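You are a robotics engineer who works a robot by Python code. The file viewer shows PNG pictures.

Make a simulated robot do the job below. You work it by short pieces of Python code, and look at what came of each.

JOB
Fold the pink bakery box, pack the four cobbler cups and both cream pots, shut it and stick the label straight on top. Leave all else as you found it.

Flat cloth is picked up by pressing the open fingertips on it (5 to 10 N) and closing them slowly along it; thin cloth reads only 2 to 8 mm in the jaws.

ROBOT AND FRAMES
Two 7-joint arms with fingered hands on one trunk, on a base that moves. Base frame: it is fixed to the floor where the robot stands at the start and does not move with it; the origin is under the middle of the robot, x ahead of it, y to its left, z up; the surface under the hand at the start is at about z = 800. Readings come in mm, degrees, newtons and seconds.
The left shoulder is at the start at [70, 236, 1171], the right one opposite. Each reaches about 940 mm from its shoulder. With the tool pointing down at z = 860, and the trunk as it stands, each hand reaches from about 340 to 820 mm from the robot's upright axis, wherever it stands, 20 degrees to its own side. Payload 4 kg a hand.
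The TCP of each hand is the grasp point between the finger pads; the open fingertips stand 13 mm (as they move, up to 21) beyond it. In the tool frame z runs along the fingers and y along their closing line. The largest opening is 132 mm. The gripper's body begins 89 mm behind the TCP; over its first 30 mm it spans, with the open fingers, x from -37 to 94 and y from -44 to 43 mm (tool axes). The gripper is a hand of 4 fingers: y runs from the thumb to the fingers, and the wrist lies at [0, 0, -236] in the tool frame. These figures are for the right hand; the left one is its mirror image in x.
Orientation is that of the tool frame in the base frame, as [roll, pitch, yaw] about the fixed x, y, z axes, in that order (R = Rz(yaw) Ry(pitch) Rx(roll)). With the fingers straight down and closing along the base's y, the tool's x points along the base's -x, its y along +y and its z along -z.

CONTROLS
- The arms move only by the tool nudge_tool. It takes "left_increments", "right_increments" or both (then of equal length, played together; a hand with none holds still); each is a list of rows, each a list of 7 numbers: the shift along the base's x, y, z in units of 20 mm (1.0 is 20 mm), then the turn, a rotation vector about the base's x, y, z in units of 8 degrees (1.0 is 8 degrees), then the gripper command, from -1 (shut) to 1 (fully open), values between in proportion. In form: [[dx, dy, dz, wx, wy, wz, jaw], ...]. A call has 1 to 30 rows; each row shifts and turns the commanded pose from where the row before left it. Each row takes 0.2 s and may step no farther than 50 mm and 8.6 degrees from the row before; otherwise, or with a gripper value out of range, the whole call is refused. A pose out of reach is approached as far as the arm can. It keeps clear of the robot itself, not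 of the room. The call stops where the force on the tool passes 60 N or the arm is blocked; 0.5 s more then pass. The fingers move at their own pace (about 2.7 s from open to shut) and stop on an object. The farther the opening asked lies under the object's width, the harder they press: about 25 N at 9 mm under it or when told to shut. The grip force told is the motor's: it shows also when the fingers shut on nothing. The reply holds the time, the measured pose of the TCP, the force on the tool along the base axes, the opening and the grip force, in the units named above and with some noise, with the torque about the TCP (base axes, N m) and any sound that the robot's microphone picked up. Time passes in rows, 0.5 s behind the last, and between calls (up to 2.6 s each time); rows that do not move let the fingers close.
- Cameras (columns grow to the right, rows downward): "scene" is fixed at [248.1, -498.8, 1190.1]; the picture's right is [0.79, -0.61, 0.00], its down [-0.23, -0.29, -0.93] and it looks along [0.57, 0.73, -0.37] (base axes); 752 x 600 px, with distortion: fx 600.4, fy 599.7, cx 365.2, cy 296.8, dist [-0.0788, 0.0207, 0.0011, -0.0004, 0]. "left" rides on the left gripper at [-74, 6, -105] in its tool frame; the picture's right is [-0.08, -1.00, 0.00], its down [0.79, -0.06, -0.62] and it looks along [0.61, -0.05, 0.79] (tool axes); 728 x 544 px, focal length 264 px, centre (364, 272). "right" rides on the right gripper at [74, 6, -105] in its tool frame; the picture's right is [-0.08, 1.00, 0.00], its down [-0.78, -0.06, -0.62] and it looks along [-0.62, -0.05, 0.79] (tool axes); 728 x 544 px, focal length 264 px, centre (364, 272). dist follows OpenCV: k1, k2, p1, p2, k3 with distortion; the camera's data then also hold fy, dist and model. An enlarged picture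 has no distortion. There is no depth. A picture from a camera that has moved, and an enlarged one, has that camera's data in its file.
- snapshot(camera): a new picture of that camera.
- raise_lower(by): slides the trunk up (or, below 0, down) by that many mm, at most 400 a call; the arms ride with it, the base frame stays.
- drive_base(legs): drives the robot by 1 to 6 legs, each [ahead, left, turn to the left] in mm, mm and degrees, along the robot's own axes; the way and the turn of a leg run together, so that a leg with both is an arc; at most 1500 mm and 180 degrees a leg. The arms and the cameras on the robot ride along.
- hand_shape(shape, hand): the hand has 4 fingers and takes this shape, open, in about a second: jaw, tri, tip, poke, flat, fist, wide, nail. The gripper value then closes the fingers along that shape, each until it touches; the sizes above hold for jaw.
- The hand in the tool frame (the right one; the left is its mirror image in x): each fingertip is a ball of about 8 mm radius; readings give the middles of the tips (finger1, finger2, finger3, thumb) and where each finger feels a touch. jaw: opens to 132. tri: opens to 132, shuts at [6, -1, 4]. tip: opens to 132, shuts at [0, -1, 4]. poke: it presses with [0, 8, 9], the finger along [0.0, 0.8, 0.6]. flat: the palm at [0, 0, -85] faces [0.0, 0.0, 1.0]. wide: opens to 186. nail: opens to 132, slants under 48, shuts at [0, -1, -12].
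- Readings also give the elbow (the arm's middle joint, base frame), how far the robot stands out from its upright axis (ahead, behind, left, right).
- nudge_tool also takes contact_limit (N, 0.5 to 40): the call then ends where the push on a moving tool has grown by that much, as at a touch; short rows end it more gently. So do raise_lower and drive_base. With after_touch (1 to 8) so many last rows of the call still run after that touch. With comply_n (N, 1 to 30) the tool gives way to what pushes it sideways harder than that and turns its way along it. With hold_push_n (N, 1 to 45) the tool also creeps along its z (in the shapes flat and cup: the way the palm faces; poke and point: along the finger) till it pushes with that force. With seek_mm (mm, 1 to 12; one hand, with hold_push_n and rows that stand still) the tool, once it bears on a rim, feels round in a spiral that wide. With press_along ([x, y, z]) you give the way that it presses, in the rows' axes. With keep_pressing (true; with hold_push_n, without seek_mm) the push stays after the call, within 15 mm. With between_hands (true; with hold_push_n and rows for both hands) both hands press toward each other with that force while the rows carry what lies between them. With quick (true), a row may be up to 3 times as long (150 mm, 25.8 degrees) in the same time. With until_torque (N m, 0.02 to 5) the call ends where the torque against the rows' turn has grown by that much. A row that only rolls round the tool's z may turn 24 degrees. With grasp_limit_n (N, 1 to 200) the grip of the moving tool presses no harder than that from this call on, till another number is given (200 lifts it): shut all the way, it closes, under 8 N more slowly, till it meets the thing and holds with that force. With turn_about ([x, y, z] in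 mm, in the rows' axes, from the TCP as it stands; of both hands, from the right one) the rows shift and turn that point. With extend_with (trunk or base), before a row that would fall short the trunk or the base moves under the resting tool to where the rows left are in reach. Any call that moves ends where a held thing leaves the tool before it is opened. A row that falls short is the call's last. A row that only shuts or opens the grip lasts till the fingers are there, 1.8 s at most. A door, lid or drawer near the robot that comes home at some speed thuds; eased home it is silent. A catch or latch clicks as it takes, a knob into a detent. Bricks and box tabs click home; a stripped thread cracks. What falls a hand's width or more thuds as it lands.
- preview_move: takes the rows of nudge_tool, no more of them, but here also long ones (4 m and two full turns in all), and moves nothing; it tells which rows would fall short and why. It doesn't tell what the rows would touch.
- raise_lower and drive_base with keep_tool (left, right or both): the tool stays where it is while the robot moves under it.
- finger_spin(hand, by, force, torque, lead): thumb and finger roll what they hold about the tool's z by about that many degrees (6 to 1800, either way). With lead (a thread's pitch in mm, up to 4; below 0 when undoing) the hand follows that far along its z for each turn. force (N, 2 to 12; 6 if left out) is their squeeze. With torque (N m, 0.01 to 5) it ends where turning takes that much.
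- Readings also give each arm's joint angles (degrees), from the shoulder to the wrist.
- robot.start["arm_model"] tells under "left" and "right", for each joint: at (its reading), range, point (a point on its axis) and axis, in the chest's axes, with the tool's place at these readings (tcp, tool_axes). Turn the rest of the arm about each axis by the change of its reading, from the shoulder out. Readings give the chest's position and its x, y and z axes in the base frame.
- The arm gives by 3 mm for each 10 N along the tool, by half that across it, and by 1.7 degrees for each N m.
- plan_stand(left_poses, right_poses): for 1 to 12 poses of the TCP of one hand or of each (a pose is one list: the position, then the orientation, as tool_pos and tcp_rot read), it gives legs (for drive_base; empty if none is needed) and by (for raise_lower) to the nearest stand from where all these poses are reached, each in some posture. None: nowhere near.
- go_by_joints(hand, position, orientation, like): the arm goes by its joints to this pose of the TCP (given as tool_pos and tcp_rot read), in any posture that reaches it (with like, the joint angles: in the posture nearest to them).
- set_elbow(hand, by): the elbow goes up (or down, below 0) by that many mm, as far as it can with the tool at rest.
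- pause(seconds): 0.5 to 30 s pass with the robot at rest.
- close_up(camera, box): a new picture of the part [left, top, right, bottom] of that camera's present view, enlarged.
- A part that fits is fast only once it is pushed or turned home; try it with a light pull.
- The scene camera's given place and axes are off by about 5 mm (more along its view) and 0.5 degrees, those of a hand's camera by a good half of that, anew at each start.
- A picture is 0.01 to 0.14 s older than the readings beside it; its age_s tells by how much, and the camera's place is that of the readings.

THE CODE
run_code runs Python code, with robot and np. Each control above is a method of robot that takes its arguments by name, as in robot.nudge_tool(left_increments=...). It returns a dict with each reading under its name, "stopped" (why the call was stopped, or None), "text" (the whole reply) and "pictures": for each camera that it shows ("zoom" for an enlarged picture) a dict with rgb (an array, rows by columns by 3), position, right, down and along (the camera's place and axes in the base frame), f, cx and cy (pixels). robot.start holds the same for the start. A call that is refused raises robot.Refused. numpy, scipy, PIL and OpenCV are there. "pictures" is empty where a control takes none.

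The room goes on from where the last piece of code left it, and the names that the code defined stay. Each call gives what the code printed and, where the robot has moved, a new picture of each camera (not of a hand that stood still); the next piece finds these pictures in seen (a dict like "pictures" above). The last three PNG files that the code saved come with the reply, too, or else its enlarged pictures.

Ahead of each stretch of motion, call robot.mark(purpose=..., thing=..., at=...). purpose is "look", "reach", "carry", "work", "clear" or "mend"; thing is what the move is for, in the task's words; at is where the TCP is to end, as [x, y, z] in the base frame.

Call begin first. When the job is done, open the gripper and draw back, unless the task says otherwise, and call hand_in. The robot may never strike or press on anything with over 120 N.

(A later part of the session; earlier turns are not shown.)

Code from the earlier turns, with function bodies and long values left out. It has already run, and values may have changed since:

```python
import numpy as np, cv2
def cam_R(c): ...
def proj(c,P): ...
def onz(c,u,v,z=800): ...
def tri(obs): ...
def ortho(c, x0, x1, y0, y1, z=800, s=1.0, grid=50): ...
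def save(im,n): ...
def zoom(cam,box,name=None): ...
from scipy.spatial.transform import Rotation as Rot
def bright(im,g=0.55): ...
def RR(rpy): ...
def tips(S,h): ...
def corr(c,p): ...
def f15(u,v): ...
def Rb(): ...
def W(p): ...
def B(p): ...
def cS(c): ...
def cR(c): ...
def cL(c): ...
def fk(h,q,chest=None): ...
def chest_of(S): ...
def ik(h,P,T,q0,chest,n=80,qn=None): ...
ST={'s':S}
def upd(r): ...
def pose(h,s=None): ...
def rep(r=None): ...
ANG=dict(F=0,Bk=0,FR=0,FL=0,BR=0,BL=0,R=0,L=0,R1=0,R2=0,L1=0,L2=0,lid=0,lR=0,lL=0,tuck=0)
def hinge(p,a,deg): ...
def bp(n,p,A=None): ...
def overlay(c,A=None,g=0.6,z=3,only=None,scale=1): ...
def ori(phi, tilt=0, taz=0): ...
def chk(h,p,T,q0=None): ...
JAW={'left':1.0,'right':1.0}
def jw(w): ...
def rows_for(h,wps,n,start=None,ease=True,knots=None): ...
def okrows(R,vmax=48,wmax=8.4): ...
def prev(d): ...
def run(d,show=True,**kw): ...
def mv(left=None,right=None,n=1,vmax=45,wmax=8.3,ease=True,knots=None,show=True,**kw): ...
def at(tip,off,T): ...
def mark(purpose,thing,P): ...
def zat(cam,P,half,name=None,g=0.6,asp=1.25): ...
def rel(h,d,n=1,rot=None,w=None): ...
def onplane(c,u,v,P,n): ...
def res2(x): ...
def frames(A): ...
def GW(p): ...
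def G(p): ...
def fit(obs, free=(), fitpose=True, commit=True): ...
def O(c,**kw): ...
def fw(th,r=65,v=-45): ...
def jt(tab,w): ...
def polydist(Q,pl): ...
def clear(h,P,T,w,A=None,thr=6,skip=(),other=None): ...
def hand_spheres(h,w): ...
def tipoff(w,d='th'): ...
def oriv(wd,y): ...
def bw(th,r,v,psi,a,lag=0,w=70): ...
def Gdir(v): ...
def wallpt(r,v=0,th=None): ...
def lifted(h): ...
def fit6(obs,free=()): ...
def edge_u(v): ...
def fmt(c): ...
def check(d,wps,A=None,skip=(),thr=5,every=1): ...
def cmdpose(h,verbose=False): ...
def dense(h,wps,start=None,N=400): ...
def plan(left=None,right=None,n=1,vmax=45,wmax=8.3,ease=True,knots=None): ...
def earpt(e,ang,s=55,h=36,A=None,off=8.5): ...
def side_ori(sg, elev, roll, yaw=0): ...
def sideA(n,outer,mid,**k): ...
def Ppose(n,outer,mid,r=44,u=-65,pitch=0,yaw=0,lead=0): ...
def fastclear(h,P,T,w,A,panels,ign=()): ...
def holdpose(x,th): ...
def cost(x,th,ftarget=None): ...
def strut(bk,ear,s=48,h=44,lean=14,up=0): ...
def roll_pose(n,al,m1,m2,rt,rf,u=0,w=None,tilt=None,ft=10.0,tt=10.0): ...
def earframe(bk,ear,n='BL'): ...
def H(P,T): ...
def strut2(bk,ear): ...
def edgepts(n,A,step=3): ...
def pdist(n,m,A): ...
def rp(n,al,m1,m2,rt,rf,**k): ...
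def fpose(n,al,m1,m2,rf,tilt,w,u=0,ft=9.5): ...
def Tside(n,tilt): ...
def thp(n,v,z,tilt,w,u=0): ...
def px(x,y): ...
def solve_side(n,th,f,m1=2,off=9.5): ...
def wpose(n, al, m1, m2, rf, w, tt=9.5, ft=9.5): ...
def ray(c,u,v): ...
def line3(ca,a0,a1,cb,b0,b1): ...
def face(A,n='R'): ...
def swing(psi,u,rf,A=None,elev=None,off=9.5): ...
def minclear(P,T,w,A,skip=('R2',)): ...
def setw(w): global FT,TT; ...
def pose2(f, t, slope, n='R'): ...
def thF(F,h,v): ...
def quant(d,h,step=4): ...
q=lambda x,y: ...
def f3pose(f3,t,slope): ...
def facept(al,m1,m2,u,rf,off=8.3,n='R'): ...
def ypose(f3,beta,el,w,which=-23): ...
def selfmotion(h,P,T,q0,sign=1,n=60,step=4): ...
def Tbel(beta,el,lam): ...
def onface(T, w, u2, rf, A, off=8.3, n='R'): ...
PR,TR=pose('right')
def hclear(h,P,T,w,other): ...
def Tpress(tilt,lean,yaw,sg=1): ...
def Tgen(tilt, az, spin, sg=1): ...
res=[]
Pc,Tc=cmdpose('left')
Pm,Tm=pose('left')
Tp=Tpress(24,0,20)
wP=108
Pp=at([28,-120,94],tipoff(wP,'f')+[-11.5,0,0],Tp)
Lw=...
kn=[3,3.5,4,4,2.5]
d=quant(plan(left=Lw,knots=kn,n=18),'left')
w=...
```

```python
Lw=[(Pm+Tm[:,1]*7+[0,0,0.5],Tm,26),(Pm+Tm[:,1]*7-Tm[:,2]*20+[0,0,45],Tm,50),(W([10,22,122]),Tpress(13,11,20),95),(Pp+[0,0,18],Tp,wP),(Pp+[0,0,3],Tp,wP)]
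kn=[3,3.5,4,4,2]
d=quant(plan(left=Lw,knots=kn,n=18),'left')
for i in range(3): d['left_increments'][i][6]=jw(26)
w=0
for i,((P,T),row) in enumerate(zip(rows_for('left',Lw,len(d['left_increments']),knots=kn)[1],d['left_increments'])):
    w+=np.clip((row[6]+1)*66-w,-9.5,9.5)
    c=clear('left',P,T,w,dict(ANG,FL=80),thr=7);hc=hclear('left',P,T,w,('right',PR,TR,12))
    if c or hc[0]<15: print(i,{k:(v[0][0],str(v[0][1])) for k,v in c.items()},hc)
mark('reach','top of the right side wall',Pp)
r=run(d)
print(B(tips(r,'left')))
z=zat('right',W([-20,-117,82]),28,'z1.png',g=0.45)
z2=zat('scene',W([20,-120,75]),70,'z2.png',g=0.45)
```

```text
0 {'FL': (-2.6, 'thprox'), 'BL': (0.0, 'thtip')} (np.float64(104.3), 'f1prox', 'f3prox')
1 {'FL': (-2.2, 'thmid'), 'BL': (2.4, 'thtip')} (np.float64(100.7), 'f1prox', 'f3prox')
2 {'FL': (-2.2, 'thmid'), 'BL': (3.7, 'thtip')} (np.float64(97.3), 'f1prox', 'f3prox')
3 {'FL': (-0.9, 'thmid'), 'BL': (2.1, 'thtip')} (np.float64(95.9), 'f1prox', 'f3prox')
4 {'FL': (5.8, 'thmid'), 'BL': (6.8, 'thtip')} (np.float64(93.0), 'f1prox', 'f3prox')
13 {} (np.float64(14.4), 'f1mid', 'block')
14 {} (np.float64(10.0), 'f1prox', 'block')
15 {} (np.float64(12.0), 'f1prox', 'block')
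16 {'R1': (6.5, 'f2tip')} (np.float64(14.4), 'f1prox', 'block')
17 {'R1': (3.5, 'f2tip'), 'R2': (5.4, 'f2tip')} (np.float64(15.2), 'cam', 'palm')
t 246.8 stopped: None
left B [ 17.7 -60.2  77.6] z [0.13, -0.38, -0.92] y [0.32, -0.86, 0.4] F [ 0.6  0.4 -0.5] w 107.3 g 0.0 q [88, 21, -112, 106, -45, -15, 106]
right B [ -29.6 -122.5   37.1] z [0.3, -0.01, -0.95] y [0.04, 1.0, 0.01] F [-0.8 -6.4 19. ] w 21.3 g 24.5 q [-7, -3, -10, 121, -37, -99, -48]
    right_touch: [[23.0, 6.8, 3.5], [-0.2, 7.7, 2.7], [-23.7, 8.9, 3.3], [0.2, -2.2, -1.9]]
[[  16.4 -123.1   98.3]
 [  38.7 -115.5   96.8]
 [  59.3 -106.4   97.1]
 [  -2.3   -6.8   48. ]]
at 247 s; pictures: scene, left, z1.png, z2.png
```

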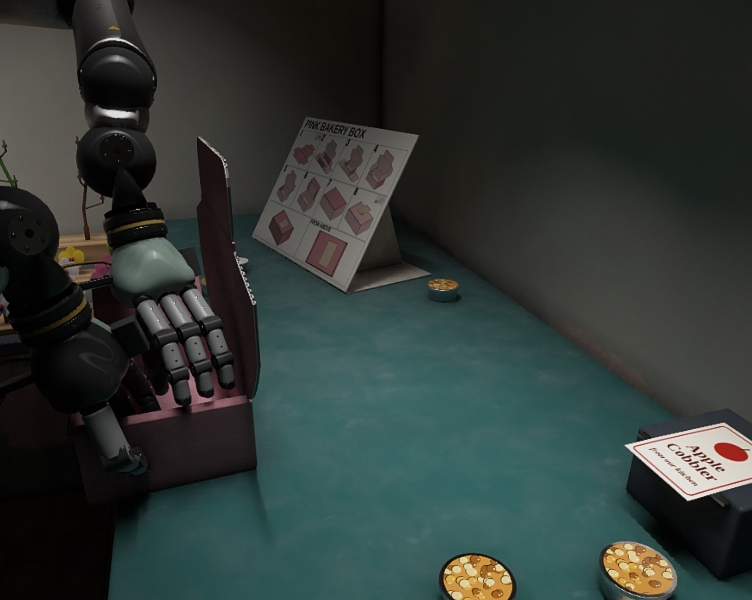

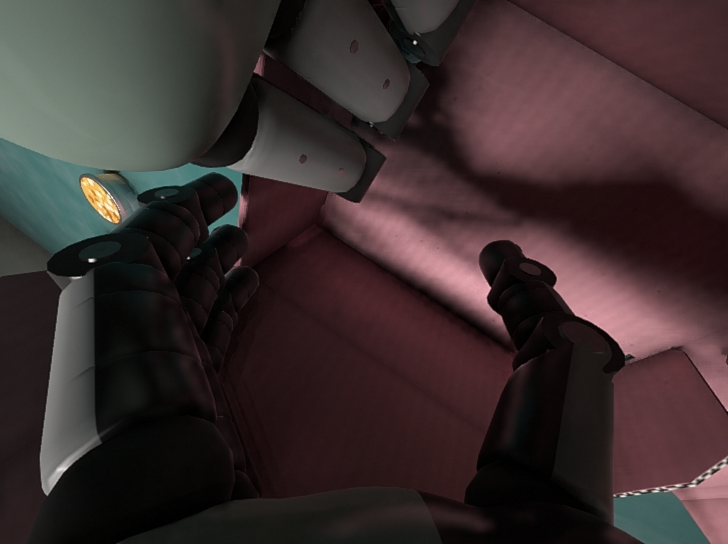

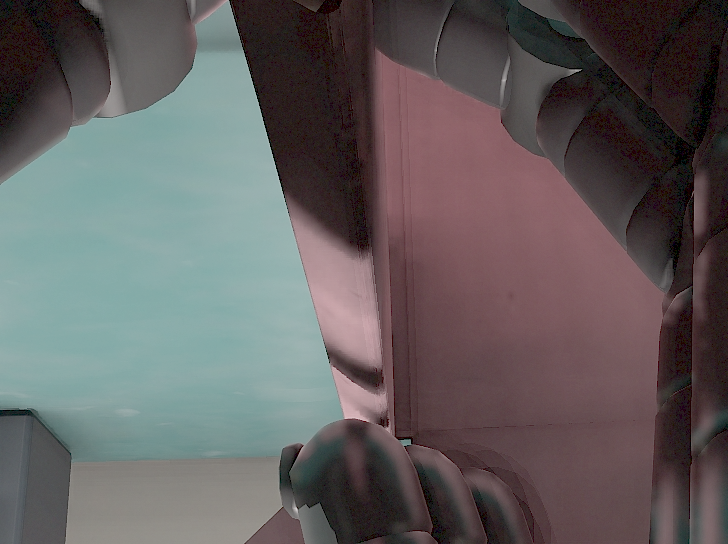

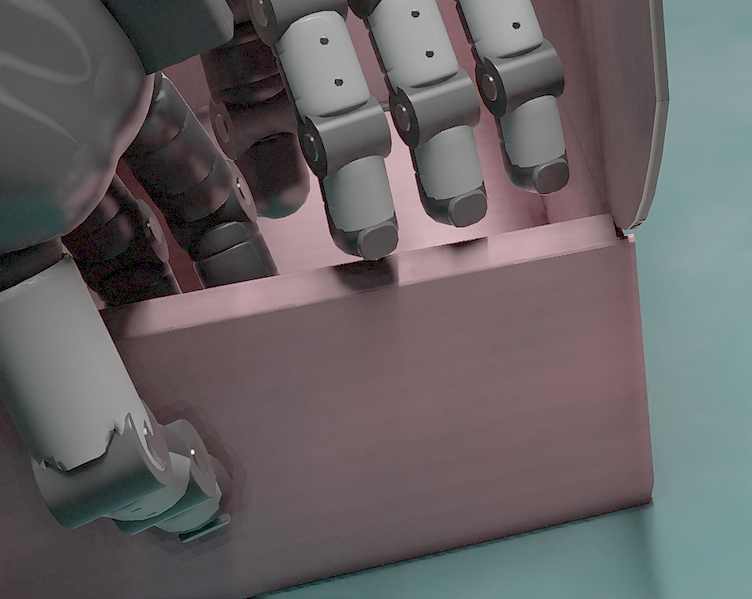

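```python
mark('work','top of the right side wall',Pp+[0,0,-6])
r=run({'left_increments':rel('left',[0,0,-5],2)+rel('left',[0,0,0],5)},hold_push_n=25,press_along=[0,0,-1])
print(r['text'].split('chest axes')[1][70:])
print(B(tips(r,'left')),B(tips(r,'right')))
z=zat('right',W([-70,-115,68]),28,'z1.png',g=0.45)
z2=zat('scene',W([20,-120,75]),70,'z2.png',g=0.45)
```

```text
t 248.7 stopped: None
left B [ 17.8 -60.7  62.4] z [0.15, -0.43, -0.89] y [0.31, -0.84, 0.45] F [-4.1  7.2 22.9] w 110.4 g 0.1 q [86, 22, -113, 106, -40, -17, 102]
right B [ -29.  -123.2   35.9] z [0.3, -0.01, -0.95] y [0.04, 1.0, 0.0] F [  1.9 -10.   15.4] w 19.8 g 25.0 q [-7, -3, -10, 121, -37, -99, -48]
    left_touch: [[-22.0, 61.3, 7.7], [-1.0, 67.3, 10.0], -, -]
    right_touch: [[23.0, 5.4, 3.3], [-0.3, 6.1, 2.6], [-23.2, 5.9, 2.7], [0.0, -4.2, -2.1]]
006, 1.0]]
[[  16.6 -125.3   88.7]
 [  38.7 -116.7   88.5]
 [  59.1 -105.7   85.2]
 [  -1.7   -9.1   29.6]] [[ -50.  -111.1   26.2]
 [ -27.9 -111.2   33.4]
 [  -5.9 -112.7   40.7]
 [ -29.8 -133.4   37.8]]
at 249 s; pictures: scene, left, z1.png, z2.png
```

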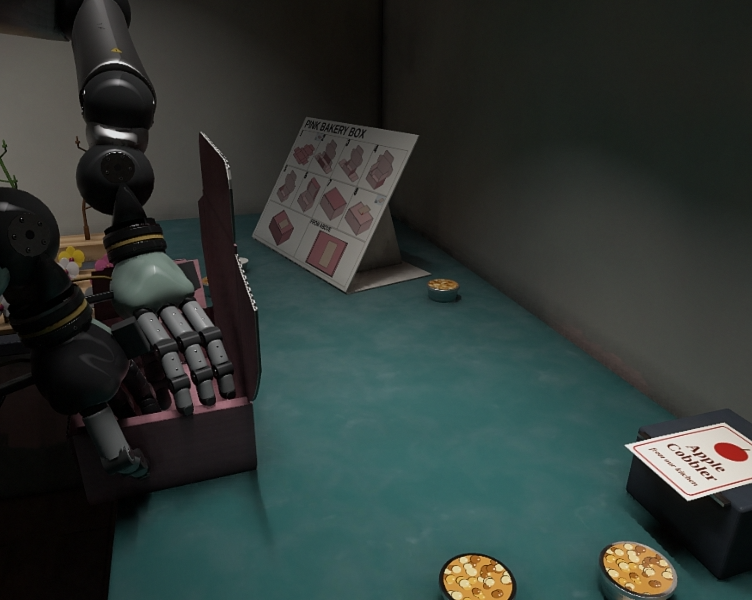

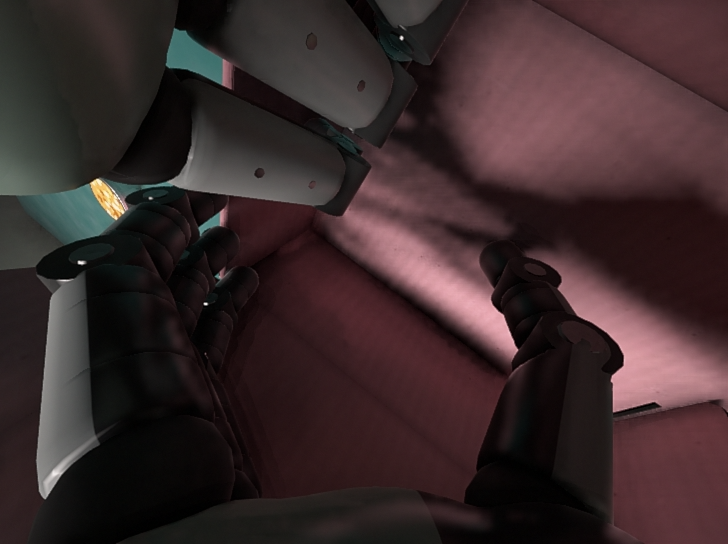

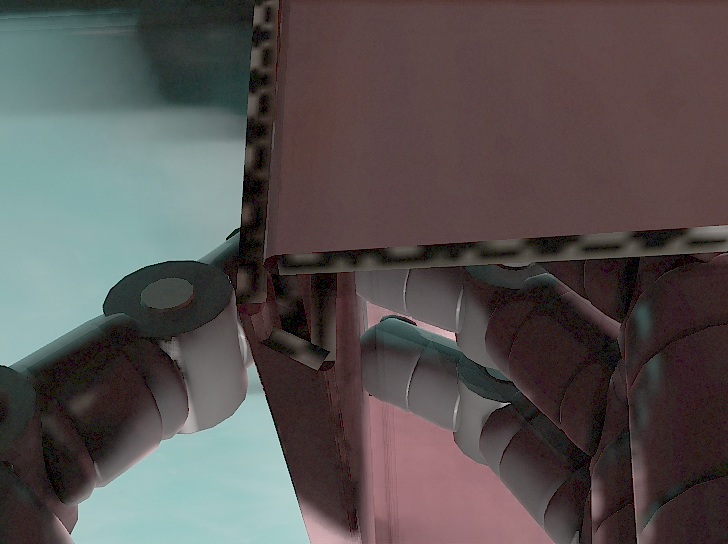

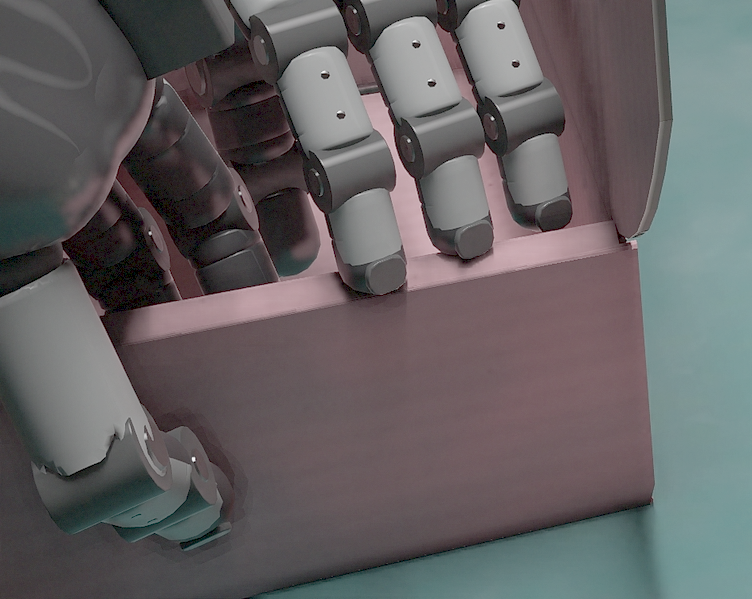

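```python
r=run({'right_increments':rel('right',[0,-2,1.5],2)},grasp_limit_n=10)
r=run({'left_increments':rel('left',[-1.5,7,0],3)+rel('left',[0,0,0],4)},hold_push_n=28,press_along=[0,0,-1])
print(r['text'].split('chest axes')[1][70:])
print(B(tips(r,'left')),B(tips(r,'right')))
z=zat('right',W([-70,-115,68]),28,'z1.png',g=0.45)
z2=zat('scene',W([20,-120,75]),70,'z2.png',g=0.45)
```

```text
t 249.6 stopped: None
left B [ 17.7 -62.4  62.5] z [0.15, -0.43, -0.89] y [0.31, -0.83, 0.46] F [-2.9  3.4 24.3] w 109.4 g 0.0 q [86, 22, -113, 106, -40, -17, 102]
right B [ -31.  -122.6   32.5] z [0.29, -0.01, -0.96] y [0.04, 1.0, 0.0] F [-0.3 -2.3  3.9] w 17.6 g 11.5 q [-7, -3, -10, 120, -37, -99, -48]
    left_touch: [[-22.2, 58.9, 8.3], [0.3, 65.8, 12.5], -, -]
    right_touch: [[23.2, 5.2, 5.2], [-0.4, 6.1, 4.5], [-22.7, 5.8, 4.2], [-0.1, -3.6, 0.4]]
t 251.7 stopped: None
left B [ 17.  -57.4  59.8] z [0.15, -0.44, -0.89] y [0.31, -0.83, 0.46] F [-0.9 -1.3 26.4] w 109.8 g 0.0 q [85, 24, -113, 106, -39, -18, 100]
right B [ -29.8 -121.9   32.3] z [0.29, -0.01, -0.96] y [0.04, 1.0, 0.0] F [-0.  -2.   4.7] w 13.4 g 9.4 q [-7, -3, -10, 120, -37, -99, -48]
    left_touch: [[-23.1, 61.2, 9.4], [0.7, 67.3, 11.2], -, -]
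    right_touch: [[22.6, 6.2, 4.3], [0.2, 7.5, 3.6], [-22.1, 6.1, 4.3], [0.3, -3.2, 1.4]]
    heard: click, click
 1.0]]
heard: click, click
[[  15.5 -120.4   85.9]
 [  37.3 -112.9   85.3]
 [  58.1 -102.2   83.2]
 [  -2.4   -6.1   26.3]] [[ -50.  -108.4   22. ]
 [ -28.1 -109.    28.2]
 [  -6.4 -109.4   35.8]
 [ -29.9 -131.7   32.1]]
at 252 s; pictures: scene, right, left, z1.png, z2.png
```

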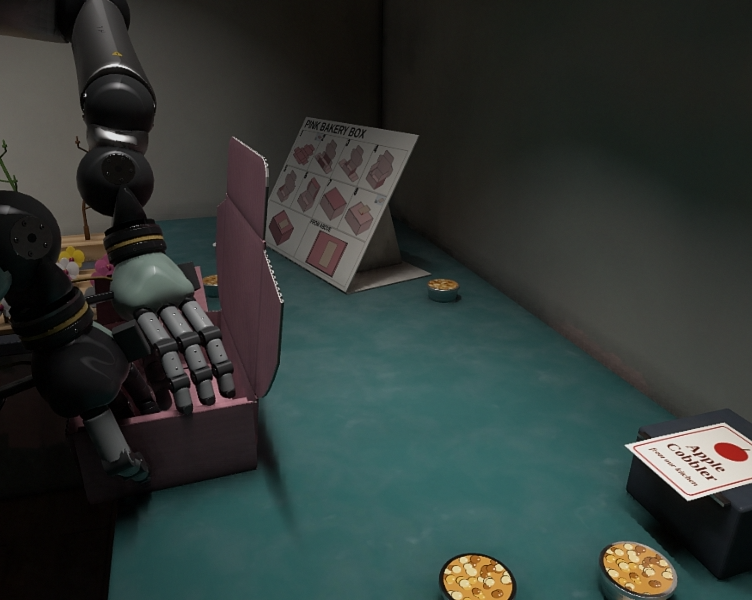

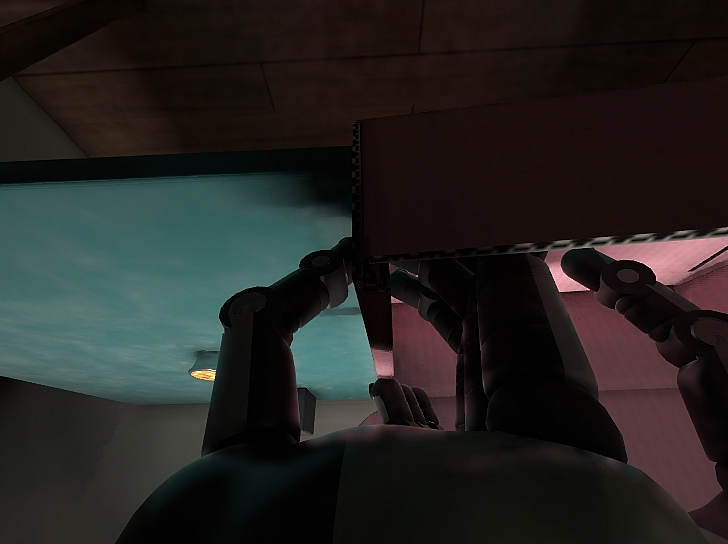

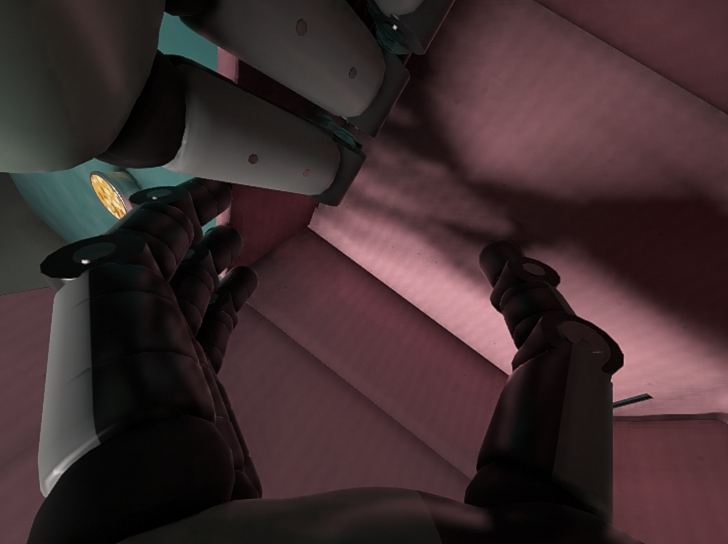

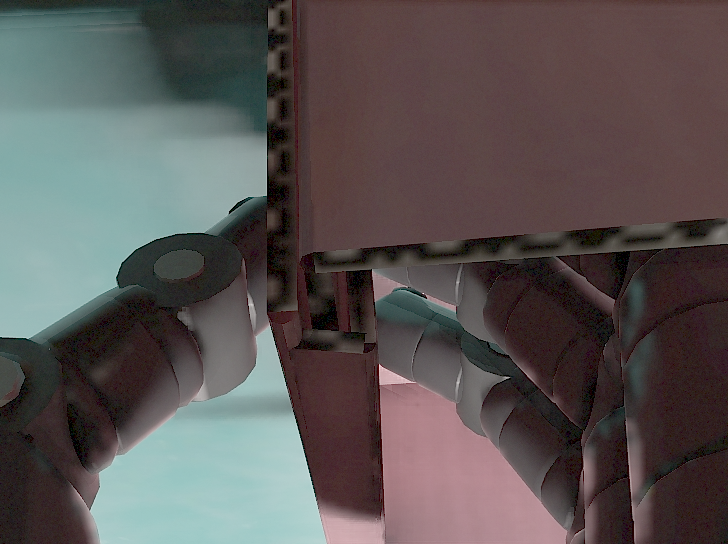

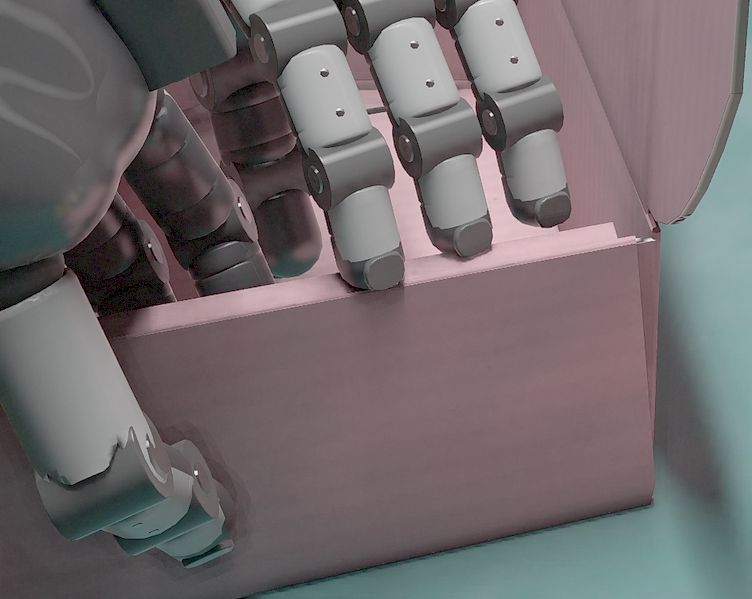

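```python
ANG.update(R=90,R1=90,R2=90,Bk=84,F=85,FR=90,BR=90,BL=82,FL=80)
c=cS(seen['scene'])
zo=cS(zoom('scene',[0,90,260,350]));save(bright(zo['rgb'],0.6),'z1.png')
save(overlay(c,scale=2)[200:1100,0:900],'o.png')
cr=cR(seen['right']);save(overlay(cr,g=0.45,scale=1.5),'o2.png')
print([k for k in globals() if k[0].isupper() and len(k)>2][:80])
```

```text
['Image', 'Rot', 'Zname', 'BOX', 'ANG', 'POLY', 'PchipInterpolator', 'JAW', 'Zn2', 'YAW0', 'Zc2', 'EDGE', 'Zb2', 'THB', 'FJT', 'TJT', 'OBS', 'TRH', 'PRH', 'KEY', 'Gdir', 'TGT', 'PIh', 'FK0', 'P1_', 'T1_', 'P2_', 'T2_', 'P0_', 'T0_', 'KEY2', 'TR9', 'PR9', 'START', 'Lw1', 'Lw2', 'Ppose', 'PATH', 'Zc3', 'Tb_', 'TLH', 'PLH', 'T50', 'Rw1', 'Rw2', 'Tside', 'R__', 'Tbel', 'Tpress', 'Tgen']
at 252 s; pictures: z1.png, o.png, o2.png
```

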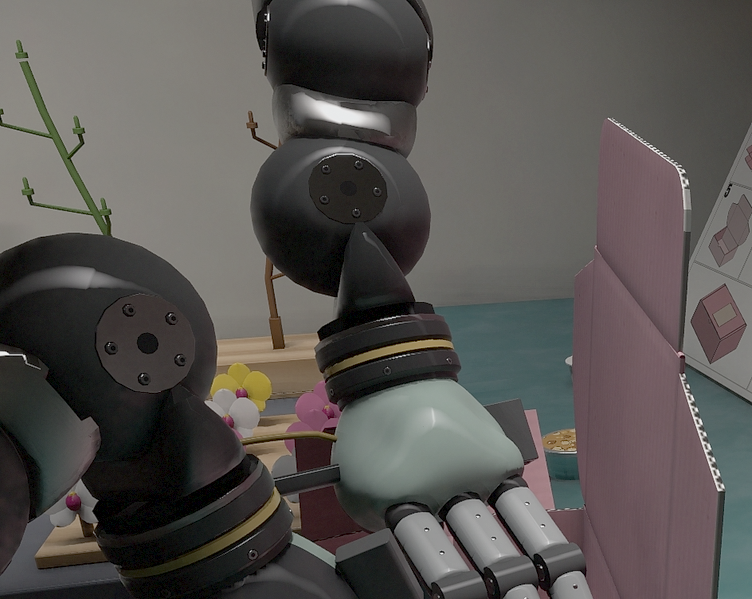

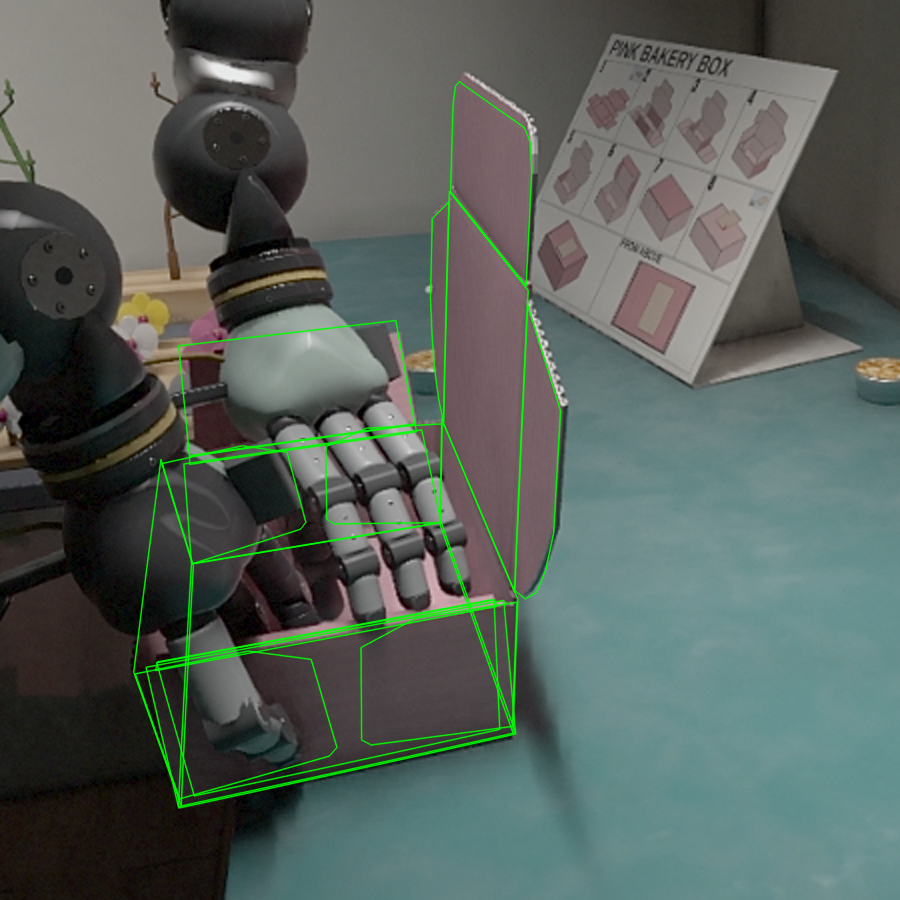

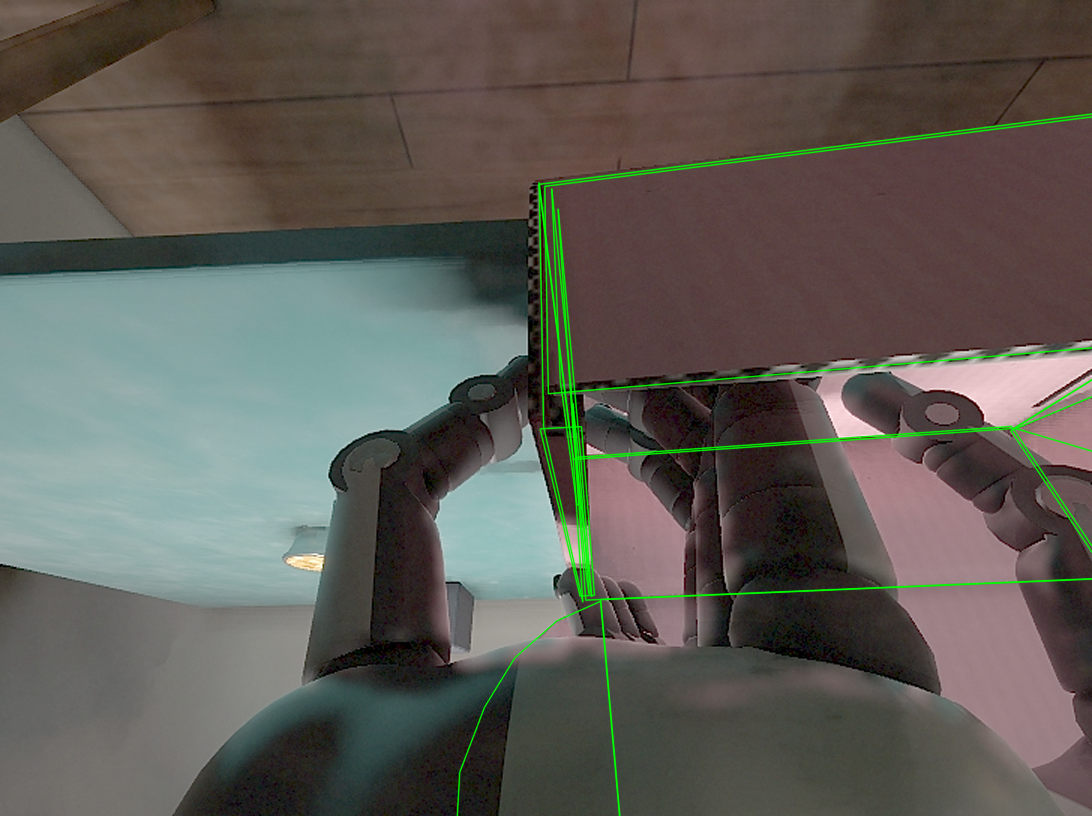

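```python
for nm,uv,zz in [('purple base',(56,316),780),('white base',(6,322),780),('right purple',(104,290),780),('board near edge',(60,328),780),('twig',(88,240),810),('green',(33,245),810),('board right',(122,270),780)]:
    p=onz(c,*uv,zz);print(nm,G(p))
p=onz(c,56,316,780);print('flower top',G(onplane(c,56,272,p,np.r_[c['along'][:2],0])))
p=onz(c,88,240,810);print('twig top',G(onplane(c,92,104,p,np.r_[c['along'][:2],0])))
print('edge',[edge_u(v) for v in(-120,0,120,300,480)])
print(ST['s']['robot x, y, heading'],G(np.array(ST['s']['chest position'])))
def armq(h,P,T,q0=None):
    q,ep,er,m,el=ik(h,P,T,q0 if q0 is not None else ST['s'][h+'_joint angles'],chest_of(ST['s']));p,t,ax,pt=fk(h,q,chest_of(ST['s']))
    return q,'q %s err %.0f %.0f margin %.0f elbow G %s wrist G %s'%(q.round().astype(int),ep,er,m,G(el).round(),G(pt[4]).round())
for du in(0,110):
  q=None
  for al,m1,m2,rf,tl in [(30,1,38,62,76),(55,1,50,62,76),(80,2,60,60,57),(87,3,90,58,35),(89,20,140,45,0)]:
    P,T,w,A=fpose('L',al,m1,m2,rf,tl,66);P=P+Rb()[:,0]*du;q,s_=armq('left',P,T,q);print(du,al,m1+m2,s_)
```

```text
purple base [-387.8  387.   -20. ]
white base [-462.4  381.8  -20. ]
right purple [-325.2  495.7  -20. ]
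board near edge [-372.1  332.7  -20. ]
twig [-383.6  748.6   10. ]
green [-491.9  739.    10. ]
board right [-304.1  607.7  -20. ]
flower top [-373.3  383.    58.5]
twig top [-328.3  733.5  296.4]
edge [np.float64(-57.17345824877152), np.float64(-48.65136622458134), np.float64(-40.12927420039115), np.float64(-27.34613616410587), np.float64(-25.2338283086731)]
[-5.2, 265.2, -22.0] [-655.7  -40.3  492.6]
0 30 39 q [ 42  68 -86  83 -15  60  32] err 0 0 margin 55 elbow G [-484.  506.  377.] wrist G [-285.  463.  182.]
0 55 51 q [ 34  68 -71  94 -22  49  33] err 0 0 margin 50 elbow G [-493.  505.  367.] wrist G [-275.  414.  212.]
0 80 62 q [ 40  65 -67 108 -38  20  39] err 0 0 margin 36 elbow G [-471.  498.  370.] wrist G [-253.  342.  285.]
0 87 93 q [ 56  57 -77 113 -53  -2  52] err 0 0 margin 31 elbow G [-408.  470.  380.] wrist G [-225.  260.  334.]
0 89 160 q [  88   33 -112  109  -69   -9   80] err 0 0 margin 15 elbow G [-285.  361.  473.] wrist G [-200.  114.  367.]
110 30 39 q [ 55  53 -96  59 -10  71  41] err 0 0 margin 44 elbow G [-403.  456.  358.] wrist G [-186.  461.  178.]
110 55 51 q [ 52  54 -81  71 -28  59  33] err 0 0 margin 56 elbow G [-410.  460.  356.] wrist G [-169.  414.  216.]
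110 80 62 q [ 57  53 -76  85 -43  30  36] err 0 0 margin 41 elbow G [-393.  456.  372.] wrist G [-148.  342.  291.]
110 87 93 q [ 68  46 -85  89 -54  10  45] err 0 0 margin 30 elbow G [-347.  426.  399.] wrist G [-126.  261.  339.]
110 89 160 q [  88   27 -110   84  -69    0   64] err 0 0 margin 15 elbow G [-268.  326.  470.] wrist G [-102.  123.  367.]
at 252 s; pictures: none, as the robot has not moved
```

```python
ANG.update(L=28,L1=1,L2=35)
def leanT(T,lam):
    a=T@Rot.from_euler('y',lam,degrees=True).as_matrix();b=T@Rot.from_euler('y',-lam,degrees=True).as_matrix()
    return a if (Rb().T@a[:,2])[0]>(Rb().T@b[:,2])[0] else b
UL=-26
Pc,Tc=cmdpose('left');Pm,Tm=pose('left');PR,TR=pose('right')
P5,T5,_,_=fpose('L',28,1,35,66,78,58,u=UL,ft=26)
P5=P5+[0,0,7]
print(B(P5),B(P5+T5@tipoff(58)),B(P5+T5@tipoff(58,'f')))
Lw=[(Pm+Rb()@[0,12,22],Tm,108),(W([-8,55,150]),Tpress(36,0,10),80),(W([UL,225,185]),Tside('L',58),58),(W([UL,285,125]),Tside('L',73),58),(P5,T5,58)]
kn=[3,4,5,3.5,3]
d=quant(plan(left=Lw,knots=kn,n=20),'left');n=len(d['left_increments'])
d['right_increments']=rel('right',[0,0,0],4)+rel('right',[0,-2,-5],4)+rel('right',[0,0,0],n-8)
print([round((x[6]+1)*66) for x in d['left_increments']]);prev(d)
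w=108
for i,((P,T),row) in enumerate(zip(rows_for('left',Lw,n,knots=kn)[1],d['left_increments'])):
    w+=np.clip((row[6]+1)*66-w,-9.5,9.5)
    c=clear('left',P,T,w,ANG,thr=14);hc=hclear('left',P,T,w,('right',PR,TR,12))
    if c or hc[0]<25: print(i,{k:(v[0][0],str(v[0][1])) for k,v in c.items()},hc)
```

```text
[-26.  262.2  61.2] [-26.  266.4  22.3] [-26.  249.3  96.3]
[108, 108, 108, 108, 97, 88, 80, 80, 73, 67, 61, 58, 58, 58, 58, 58, 58, 58, 58, 58]
20 rows: every row is in reach
left fingertips at the last pose, as now bent (base frame): [[446.0, 354.0, 923.0], [468.0, 348.0, 923.0], [490.0, 342.0, 920.0], [475.0, 374.0, 798.0]]
right fingertips at the last pose, as now bent (base frame): [[345.0, 13.0, 816.0], [366.0, 6.0, 822.0], [387.0, 0.0, 829.0], [357.0, -16.0, 825.0]]
0 {'base': (7.9, 'thtip'), 'BR': (-5.8, 'f1tip'), 'R': (-2.6, 'f1tip'), 'R1': (-4.0, 'f1dist'), 'R2': (-8.3, 'f1tip'), 'table': (10.9, 'thtip')} (np.float64(11.6), 'f1prox', 'f3prox')
1 {'BR': (2.9, 'f1tip'), 'R': (-1.0, 'f1tip'), 'R1': (-6.9, 'f1tip'), 'R2': (-7.3, 'f1tip')} (np.float64(15.2), 'f1prox', 'f3prox')
2 {'R': (9.1, 'f1tip'), 'R1': (5.2, 'f1tip'), 'R2': (7.2, 'f1tip')} (np.float64(19.4), 'f1mid', 'f3prox')
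3 {} (np.float64(21.5), 'f1prox', 'palm')
4 {} (np.float64(19.1), 'f1tip', 'f3prox')
18 {'table': (10.9, 'thprox')} (np.float64(315.8), 'f1tip', 'f1prox')
19 {'L2': (13.1, 'f1tip'), 'table': (1.0, 'thprox')} (np.float64(308.4), 'f1tip', 'f1prox')
at 252 s; pictures: scene
```

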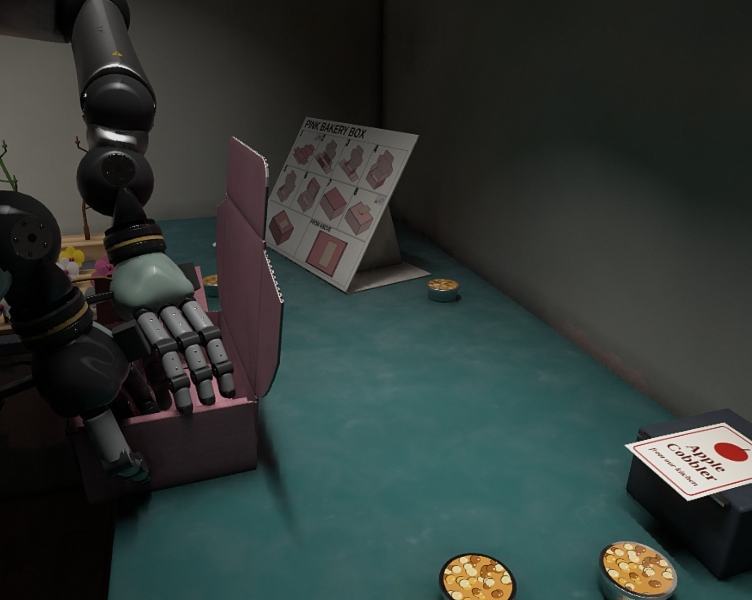

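```python
P5=P5+[0,0,6]
Lw=[(Pm+Rb()@[0,7,24],Tm,108),(W([-8,55,150]),Tpress(36,0,10),80),(W([UL,225,185]),Tside('L',58),58),(W([UL,283,128]),Tside('L',73),58),(P5,T5,58)]
d=quant(plan(left=Lw,knots=kn,n=20),'left');n=len(d['left_increments'])
d['right_increments']=rel('right',[0,0,0],6)+rel('right',[0,-2,-5],4)+rel('right',[0,0,0],n-10)
mark('reach','left side wall of the box',P5)
r=run(d,grasp_limit_n=200)
print(B(tips(r,'left')))
cl=cL(robot.snapshot(camera='left')['pictures']['left']);save(overlay(cl,g=0.45,scale=1.5),'o3.png')
c=cS(robot.snapshot(camera='scene')['pictures']['scene']);save(overlay(c,scale=2)[200:1100,0:900],'o.png')
```

```text
t 256.8 stopped: None
left B [-26.6 261.5  67.1] z [-0.01, -0.98, -0.2] y [0.0, -0.2, 0.98] F [1.  0.1 0.3] w 57.8 g 0.0 q [58, 71, -115, 86, 12, 63, 46]
right B [ -29.2 -123.6   32.1] z [0.29, -0.0, -0.96] y [0.04, 1.0, 0.01] F [-1.7  1.5 15.5] w 12.2 g 25.4 q [-7, -3, -10, 120, -37, -98, -48]
    left_touch: [-, -, [25.6, 37.6, 14.0], -]
    right_touch: [[23.0, 6.1, 3.5], [0.4, 7.3, 3.6], [-23.0, 8.1, 3.8], [0.6, -2.2, -0.1]]
[[-49.3 249.8 102.4]
 [-26.1 248.6 102.5]
 [ -3.8 247.6 103. ]
 [-27.6 266.   28.9]]
at 257 s; pictures: scene, left, o3.png, o.png
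```

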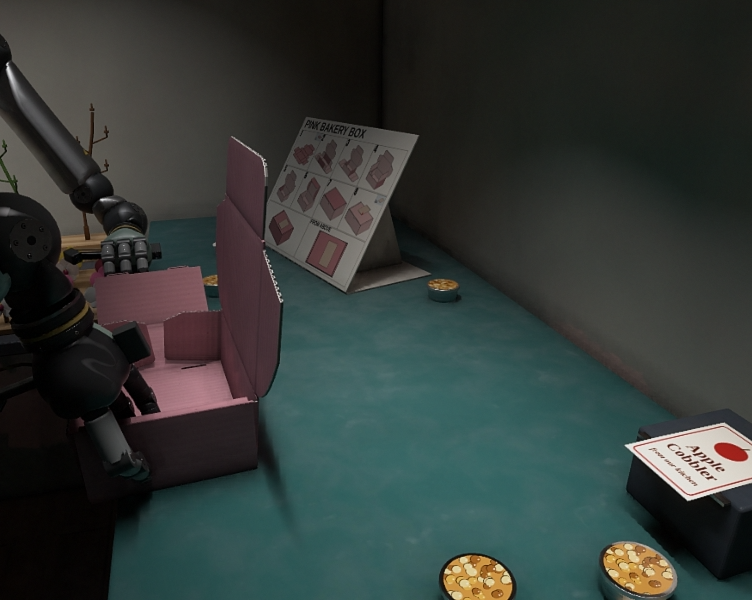

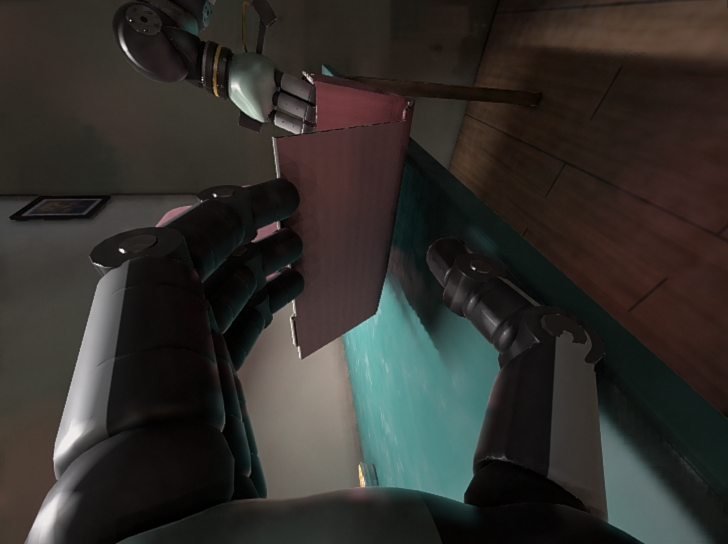

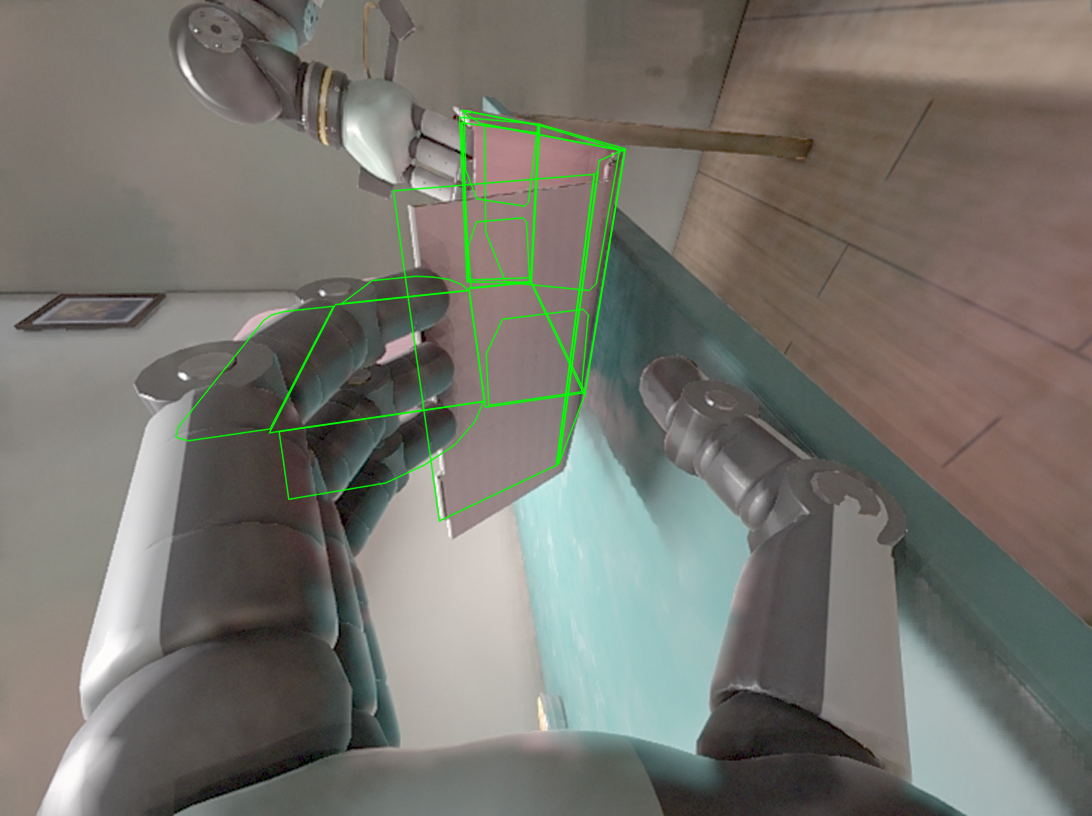

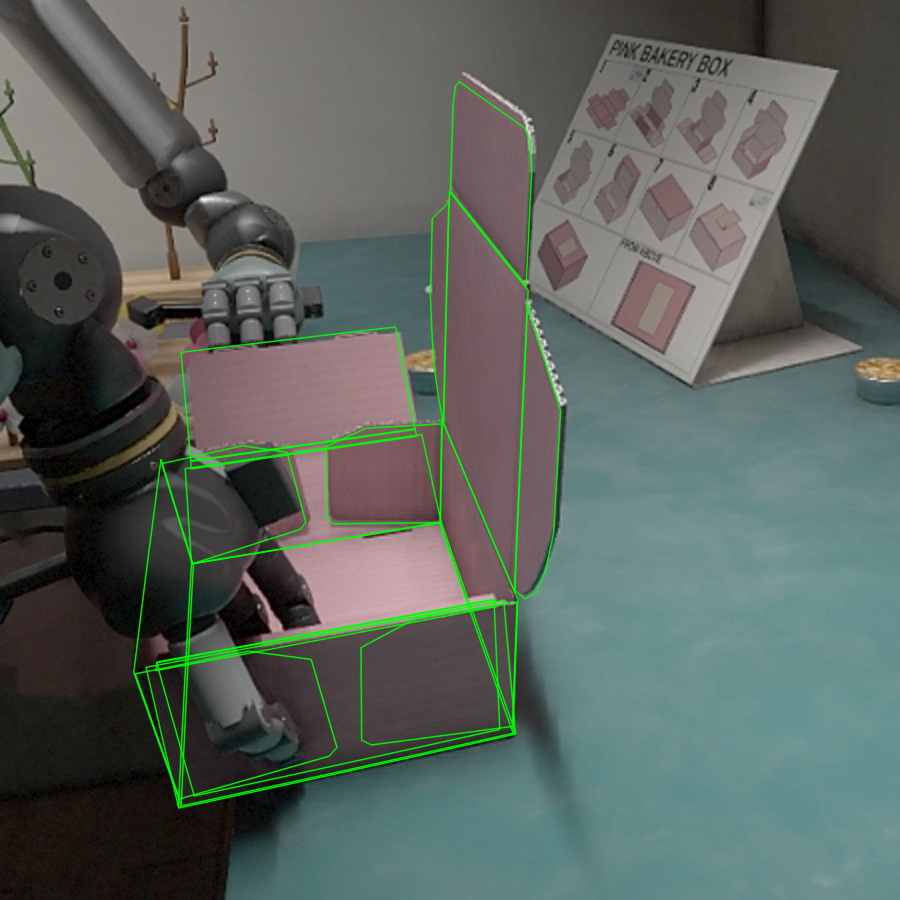

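```python
def px(x,y): return ((x+.5)/2-.5,(y+200+.5)/2-.5)
obs=[(cl,'L2',(-72.8,282.6,0),276,138),(cl,'L2',(72.8,282.6,0),302,358),(cl,'L2',(76.1,207,0),376,314),(cl,'L2',(-76.1,207,0),402,122),(c,'L2',(72.8,282.6,3),*px(396,333)),
(c,'R',(80,-122.4,0),*px(514,735)),(c,'R',(-80,-122.4,0),*px(181,807)),(c,'base',(79,120,3),*px(441,522))]
fit(obs,free=('L','L2'),fitpose=True,commit=True)
tp=B(tips(ST['s'],'left'));print(tp)
wp=[];sh=np.array([UL,0,0])
for al,m1,m2,rf,tl in [(38,1,45,64,78),(54,1,56,60,78)]:
    P,T,w,A=fpose('L',al,m1,m2,rf,tl,58,u=UL);wp.append((P,T,58));print(B(P),B(P+T@tipoff(58)),fmt(clear('left',P,T,58,A,thr=8,skip=('L2','FL','BL'))))
for al,m1,m2,rf in [(69,2,58,56),(81,2,63,55),(86,2,76,55),(87,2,93,55)]:
    p,rt,A=wpose('L',al,m1,m2,rf,58);p=(p[0]+Rb()@sh,p[1],58);wp.append(p);y=Rb().T@p[1][:,1]
    print(al,m1+m2,B(p[0]),'rt %.0f tilt %.0f'%(rt,np.degrees(np.arctan2(y[2],-y[1]))),fmt(clear('left',*p,A,thr=12,skip=('FL','BL','L2','L'))))
kn=[2.5,2.5,2.5,2.5,2,2]
d=plan(left=wp,knots=kn,n=17)
for row in d['left_increments']: row[6]=JAW['left']
prev(d)
for P,T in rows_for('left',wp,len(d['left_increments']),knots=kn)[1]: print(solve_side('L',B(P+T@tipoff(58)),B(P+T@tipoff(58,'f'))))
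```

```text
centre(table frame) [-195.9  -23.7] yaw -16.5 {'L': 26.3, 'L2': 32.4} res [0.4 0.4 0.5 1.6 2.6 1.2 1.2 0.1]
[[-51.  248.1 102.4]
 [-27.7 247.1 102.5]
 [ -5.4 246.1 103. ]
 [-29.3 264.4  28.9]]
[-26.  218.   81.4] [-26.  222.2  42.5] {}
[-26.  172.4  94.7] [-26.  176.6  55.7] {'L': [(2.0, 'thtip'), (6.7, 'thdist')], 'L1': [(2.3, 'thtip'), (6.7, 'thdist')]}
69 60 [-26.  143.5  98.3] rt 67 tilt 66 {'L1': [(5.0, 'thtip'), (7.2, 'thdist')]}
81 65 [-26.  121.3  97.7] rt 65 tilt 52 {'L1': [(6.8, 'thtip'), (8.3, 'thdist')]}
86 78 [-26.  109.   90.4] rt 61 tilt 39 {'L1': [(9.9, 'thtip'), (10.2, 'thdist')]}
87 95 [-26.  104.4  77.4] rt 51 tilt 33 {}
17 rows: every row is in reach
left fingertips at the last pose, as now bent (base frame): [[399.0, 189.0, 893.0], [421.0, 183.0, 893.0], [443.0, 176.0, 893.0], [438.0, 244.0, 854.0]]
al 16 rt 138 mid 55 abs 71 rf 87
al 19 rt 128 mid 58 abs 78 rf 83
al 24 rt 114 mid 62 abs 87 rf 78
al 31 rt 101 mid 65 abs 96 rf 73
al 39 rt 89 mid 65 abs 104 rf 69
al 49 rt 78 mid 62 abs 111 rf 63
al 57 rt 73 mid 60 abs 118 rf 60
al 63 rt 70 mid 60 abs 124 rf 58
al 69 rt 67 mid 61 abs 130 rf 56
al 74 rt 66 mid 63 abs 137 rf 55
al 78 rt 65 mid 64 abs 143 rf 55
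al 82 rt 65 mid 67 abs 149 rf 55
al 85 rt 64 mid 72 abs 157 rf 55
al 86 rt 61 mid 79 abs 165 rf 55
al 87 rt 57 mid 86 abs 173 rf 55
al 87 rt 54 mid 92 abs 179 rf 55
al 87 rt 51 mid 96 abs 183 rf 56
at 257 s; pictures: scene
```

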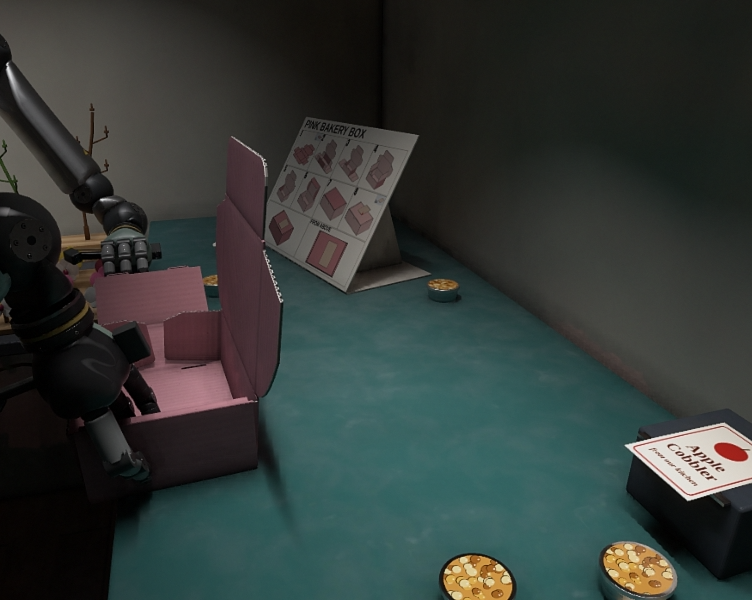

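```python
wp[0]=(wp[0][0]+[0,0,-6],)+wp[0][1:];wp[1]=(wp[1][0]+[0,0,-4],)+wp[1][1:]
d=plan(left=wp,knots=kn,n=17)
for row in d['left_increments']: row[6]=JAW['left']
mark('work','left side wall of the box',wp[-1][0])
R_=d['left_increments']
r=run({'left_increments':R_[:9]})
tp=B(tips(r,'left'));print(tp,solve_side('L',tp[3],tp[1]))
t=r['text'];ok=r['stopped'] is None and np.linalg.norm(r['left_wrist_force'])<7 and '-, -, -' not in t.split('left_touch')[1].split('\n')[0]
print('ok',ok)
if ok:
    r=run({'left_increments':R_[9:]})
    tp=B(tips(r,'left'));print(tp,solve_side('L',tp[3],tp[1]))
ANG.update(L=87,L1=2,L2=93,BL=90,FL=90)
c=cS(robot.snapshot(camera='scene')['pictures']['scene']);save(overlay(c,scale=2)[200:1100,0:900],'o.png')
cl=cL(robot.snapshot(camera='left')['pictures']['left']);save(overlay(cl,g=0.45,scale=1.5),'o3.png')
```

```text
t 259.8 stopped: None
left B [-26.7 144.2  96.9] z [-0.0, -0.91, -0.41] y [0.01, -0.41, 0.91] F [0.1 1.  1.6] w 58.5 g 0.0 q [74, 70, -119, 110, -6, 33, 46]
right B [ -29.5 -125.3   32. ] z [0.29, -0.0, -0.96] y [0.04, 1.0, 0.01] F [-2.4  1.7 14.2] w 12.2 g 24.9 q [-7, -4, -10, 121, -37, -99, -49]
    left_touch: [[-25.0, 38.5, 14.4], -, -, [0.1, -33.2, 8.9]]
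    right_touch: [[23.5, 6.2, 4.7], [0.1, 6.6, 3.7], [-22.5, 7.8, 4.4], [0.4, -2.6, 0.2]]
[[-49.2 125.  129. ]
 [-25.9 124.2 128.8]
 [ -2.9 124.4 127.7]
 [-27.  156.1  59.3]] al 68 rt 66 mid 63 abs 131 rf 56
ok True
t 261.9 stopped: None
left B [-25.5 103.6  78.4] z [-0.0, -0.54, -0.84] y [0.01, -0.84, 0.54] F [-0.7 -0.2  1.4] w 58.5 g 0.0 q [88, 56, -118, 120, -35, -1, 63]
right B [ -29.4 -125.6   31.6] z [0.29, -0.0, -0.96] y [0.04, 1.0, 0.01] F [-3.1  0.6 14.8] w 13.2 g 25.1 q [-7, -4, -10, 121, -37, -99, -49]
    left_touch: [[-21.5, 33.1, 12.0], [0.1, 32.8, 10.8], [24.8, 35.8, 13.3], -]
    right_touch: [[22.7, 7.6, 3.9], [0.3, 7.1, 4.1], [-23.2, 7.9, 3.6], [0.5, -1.1, -0.3]]
[[-47.8  69.9  94.8]
 [-24.5  69.4  94.2]
 [ -1.6  69.1  93.7]
 [-25.9 134.1  53.4]] al 88 rt 52 mid 94 abs 182 rf 55
at 262 s; pictures: scene, left, o.png, o3.png
```

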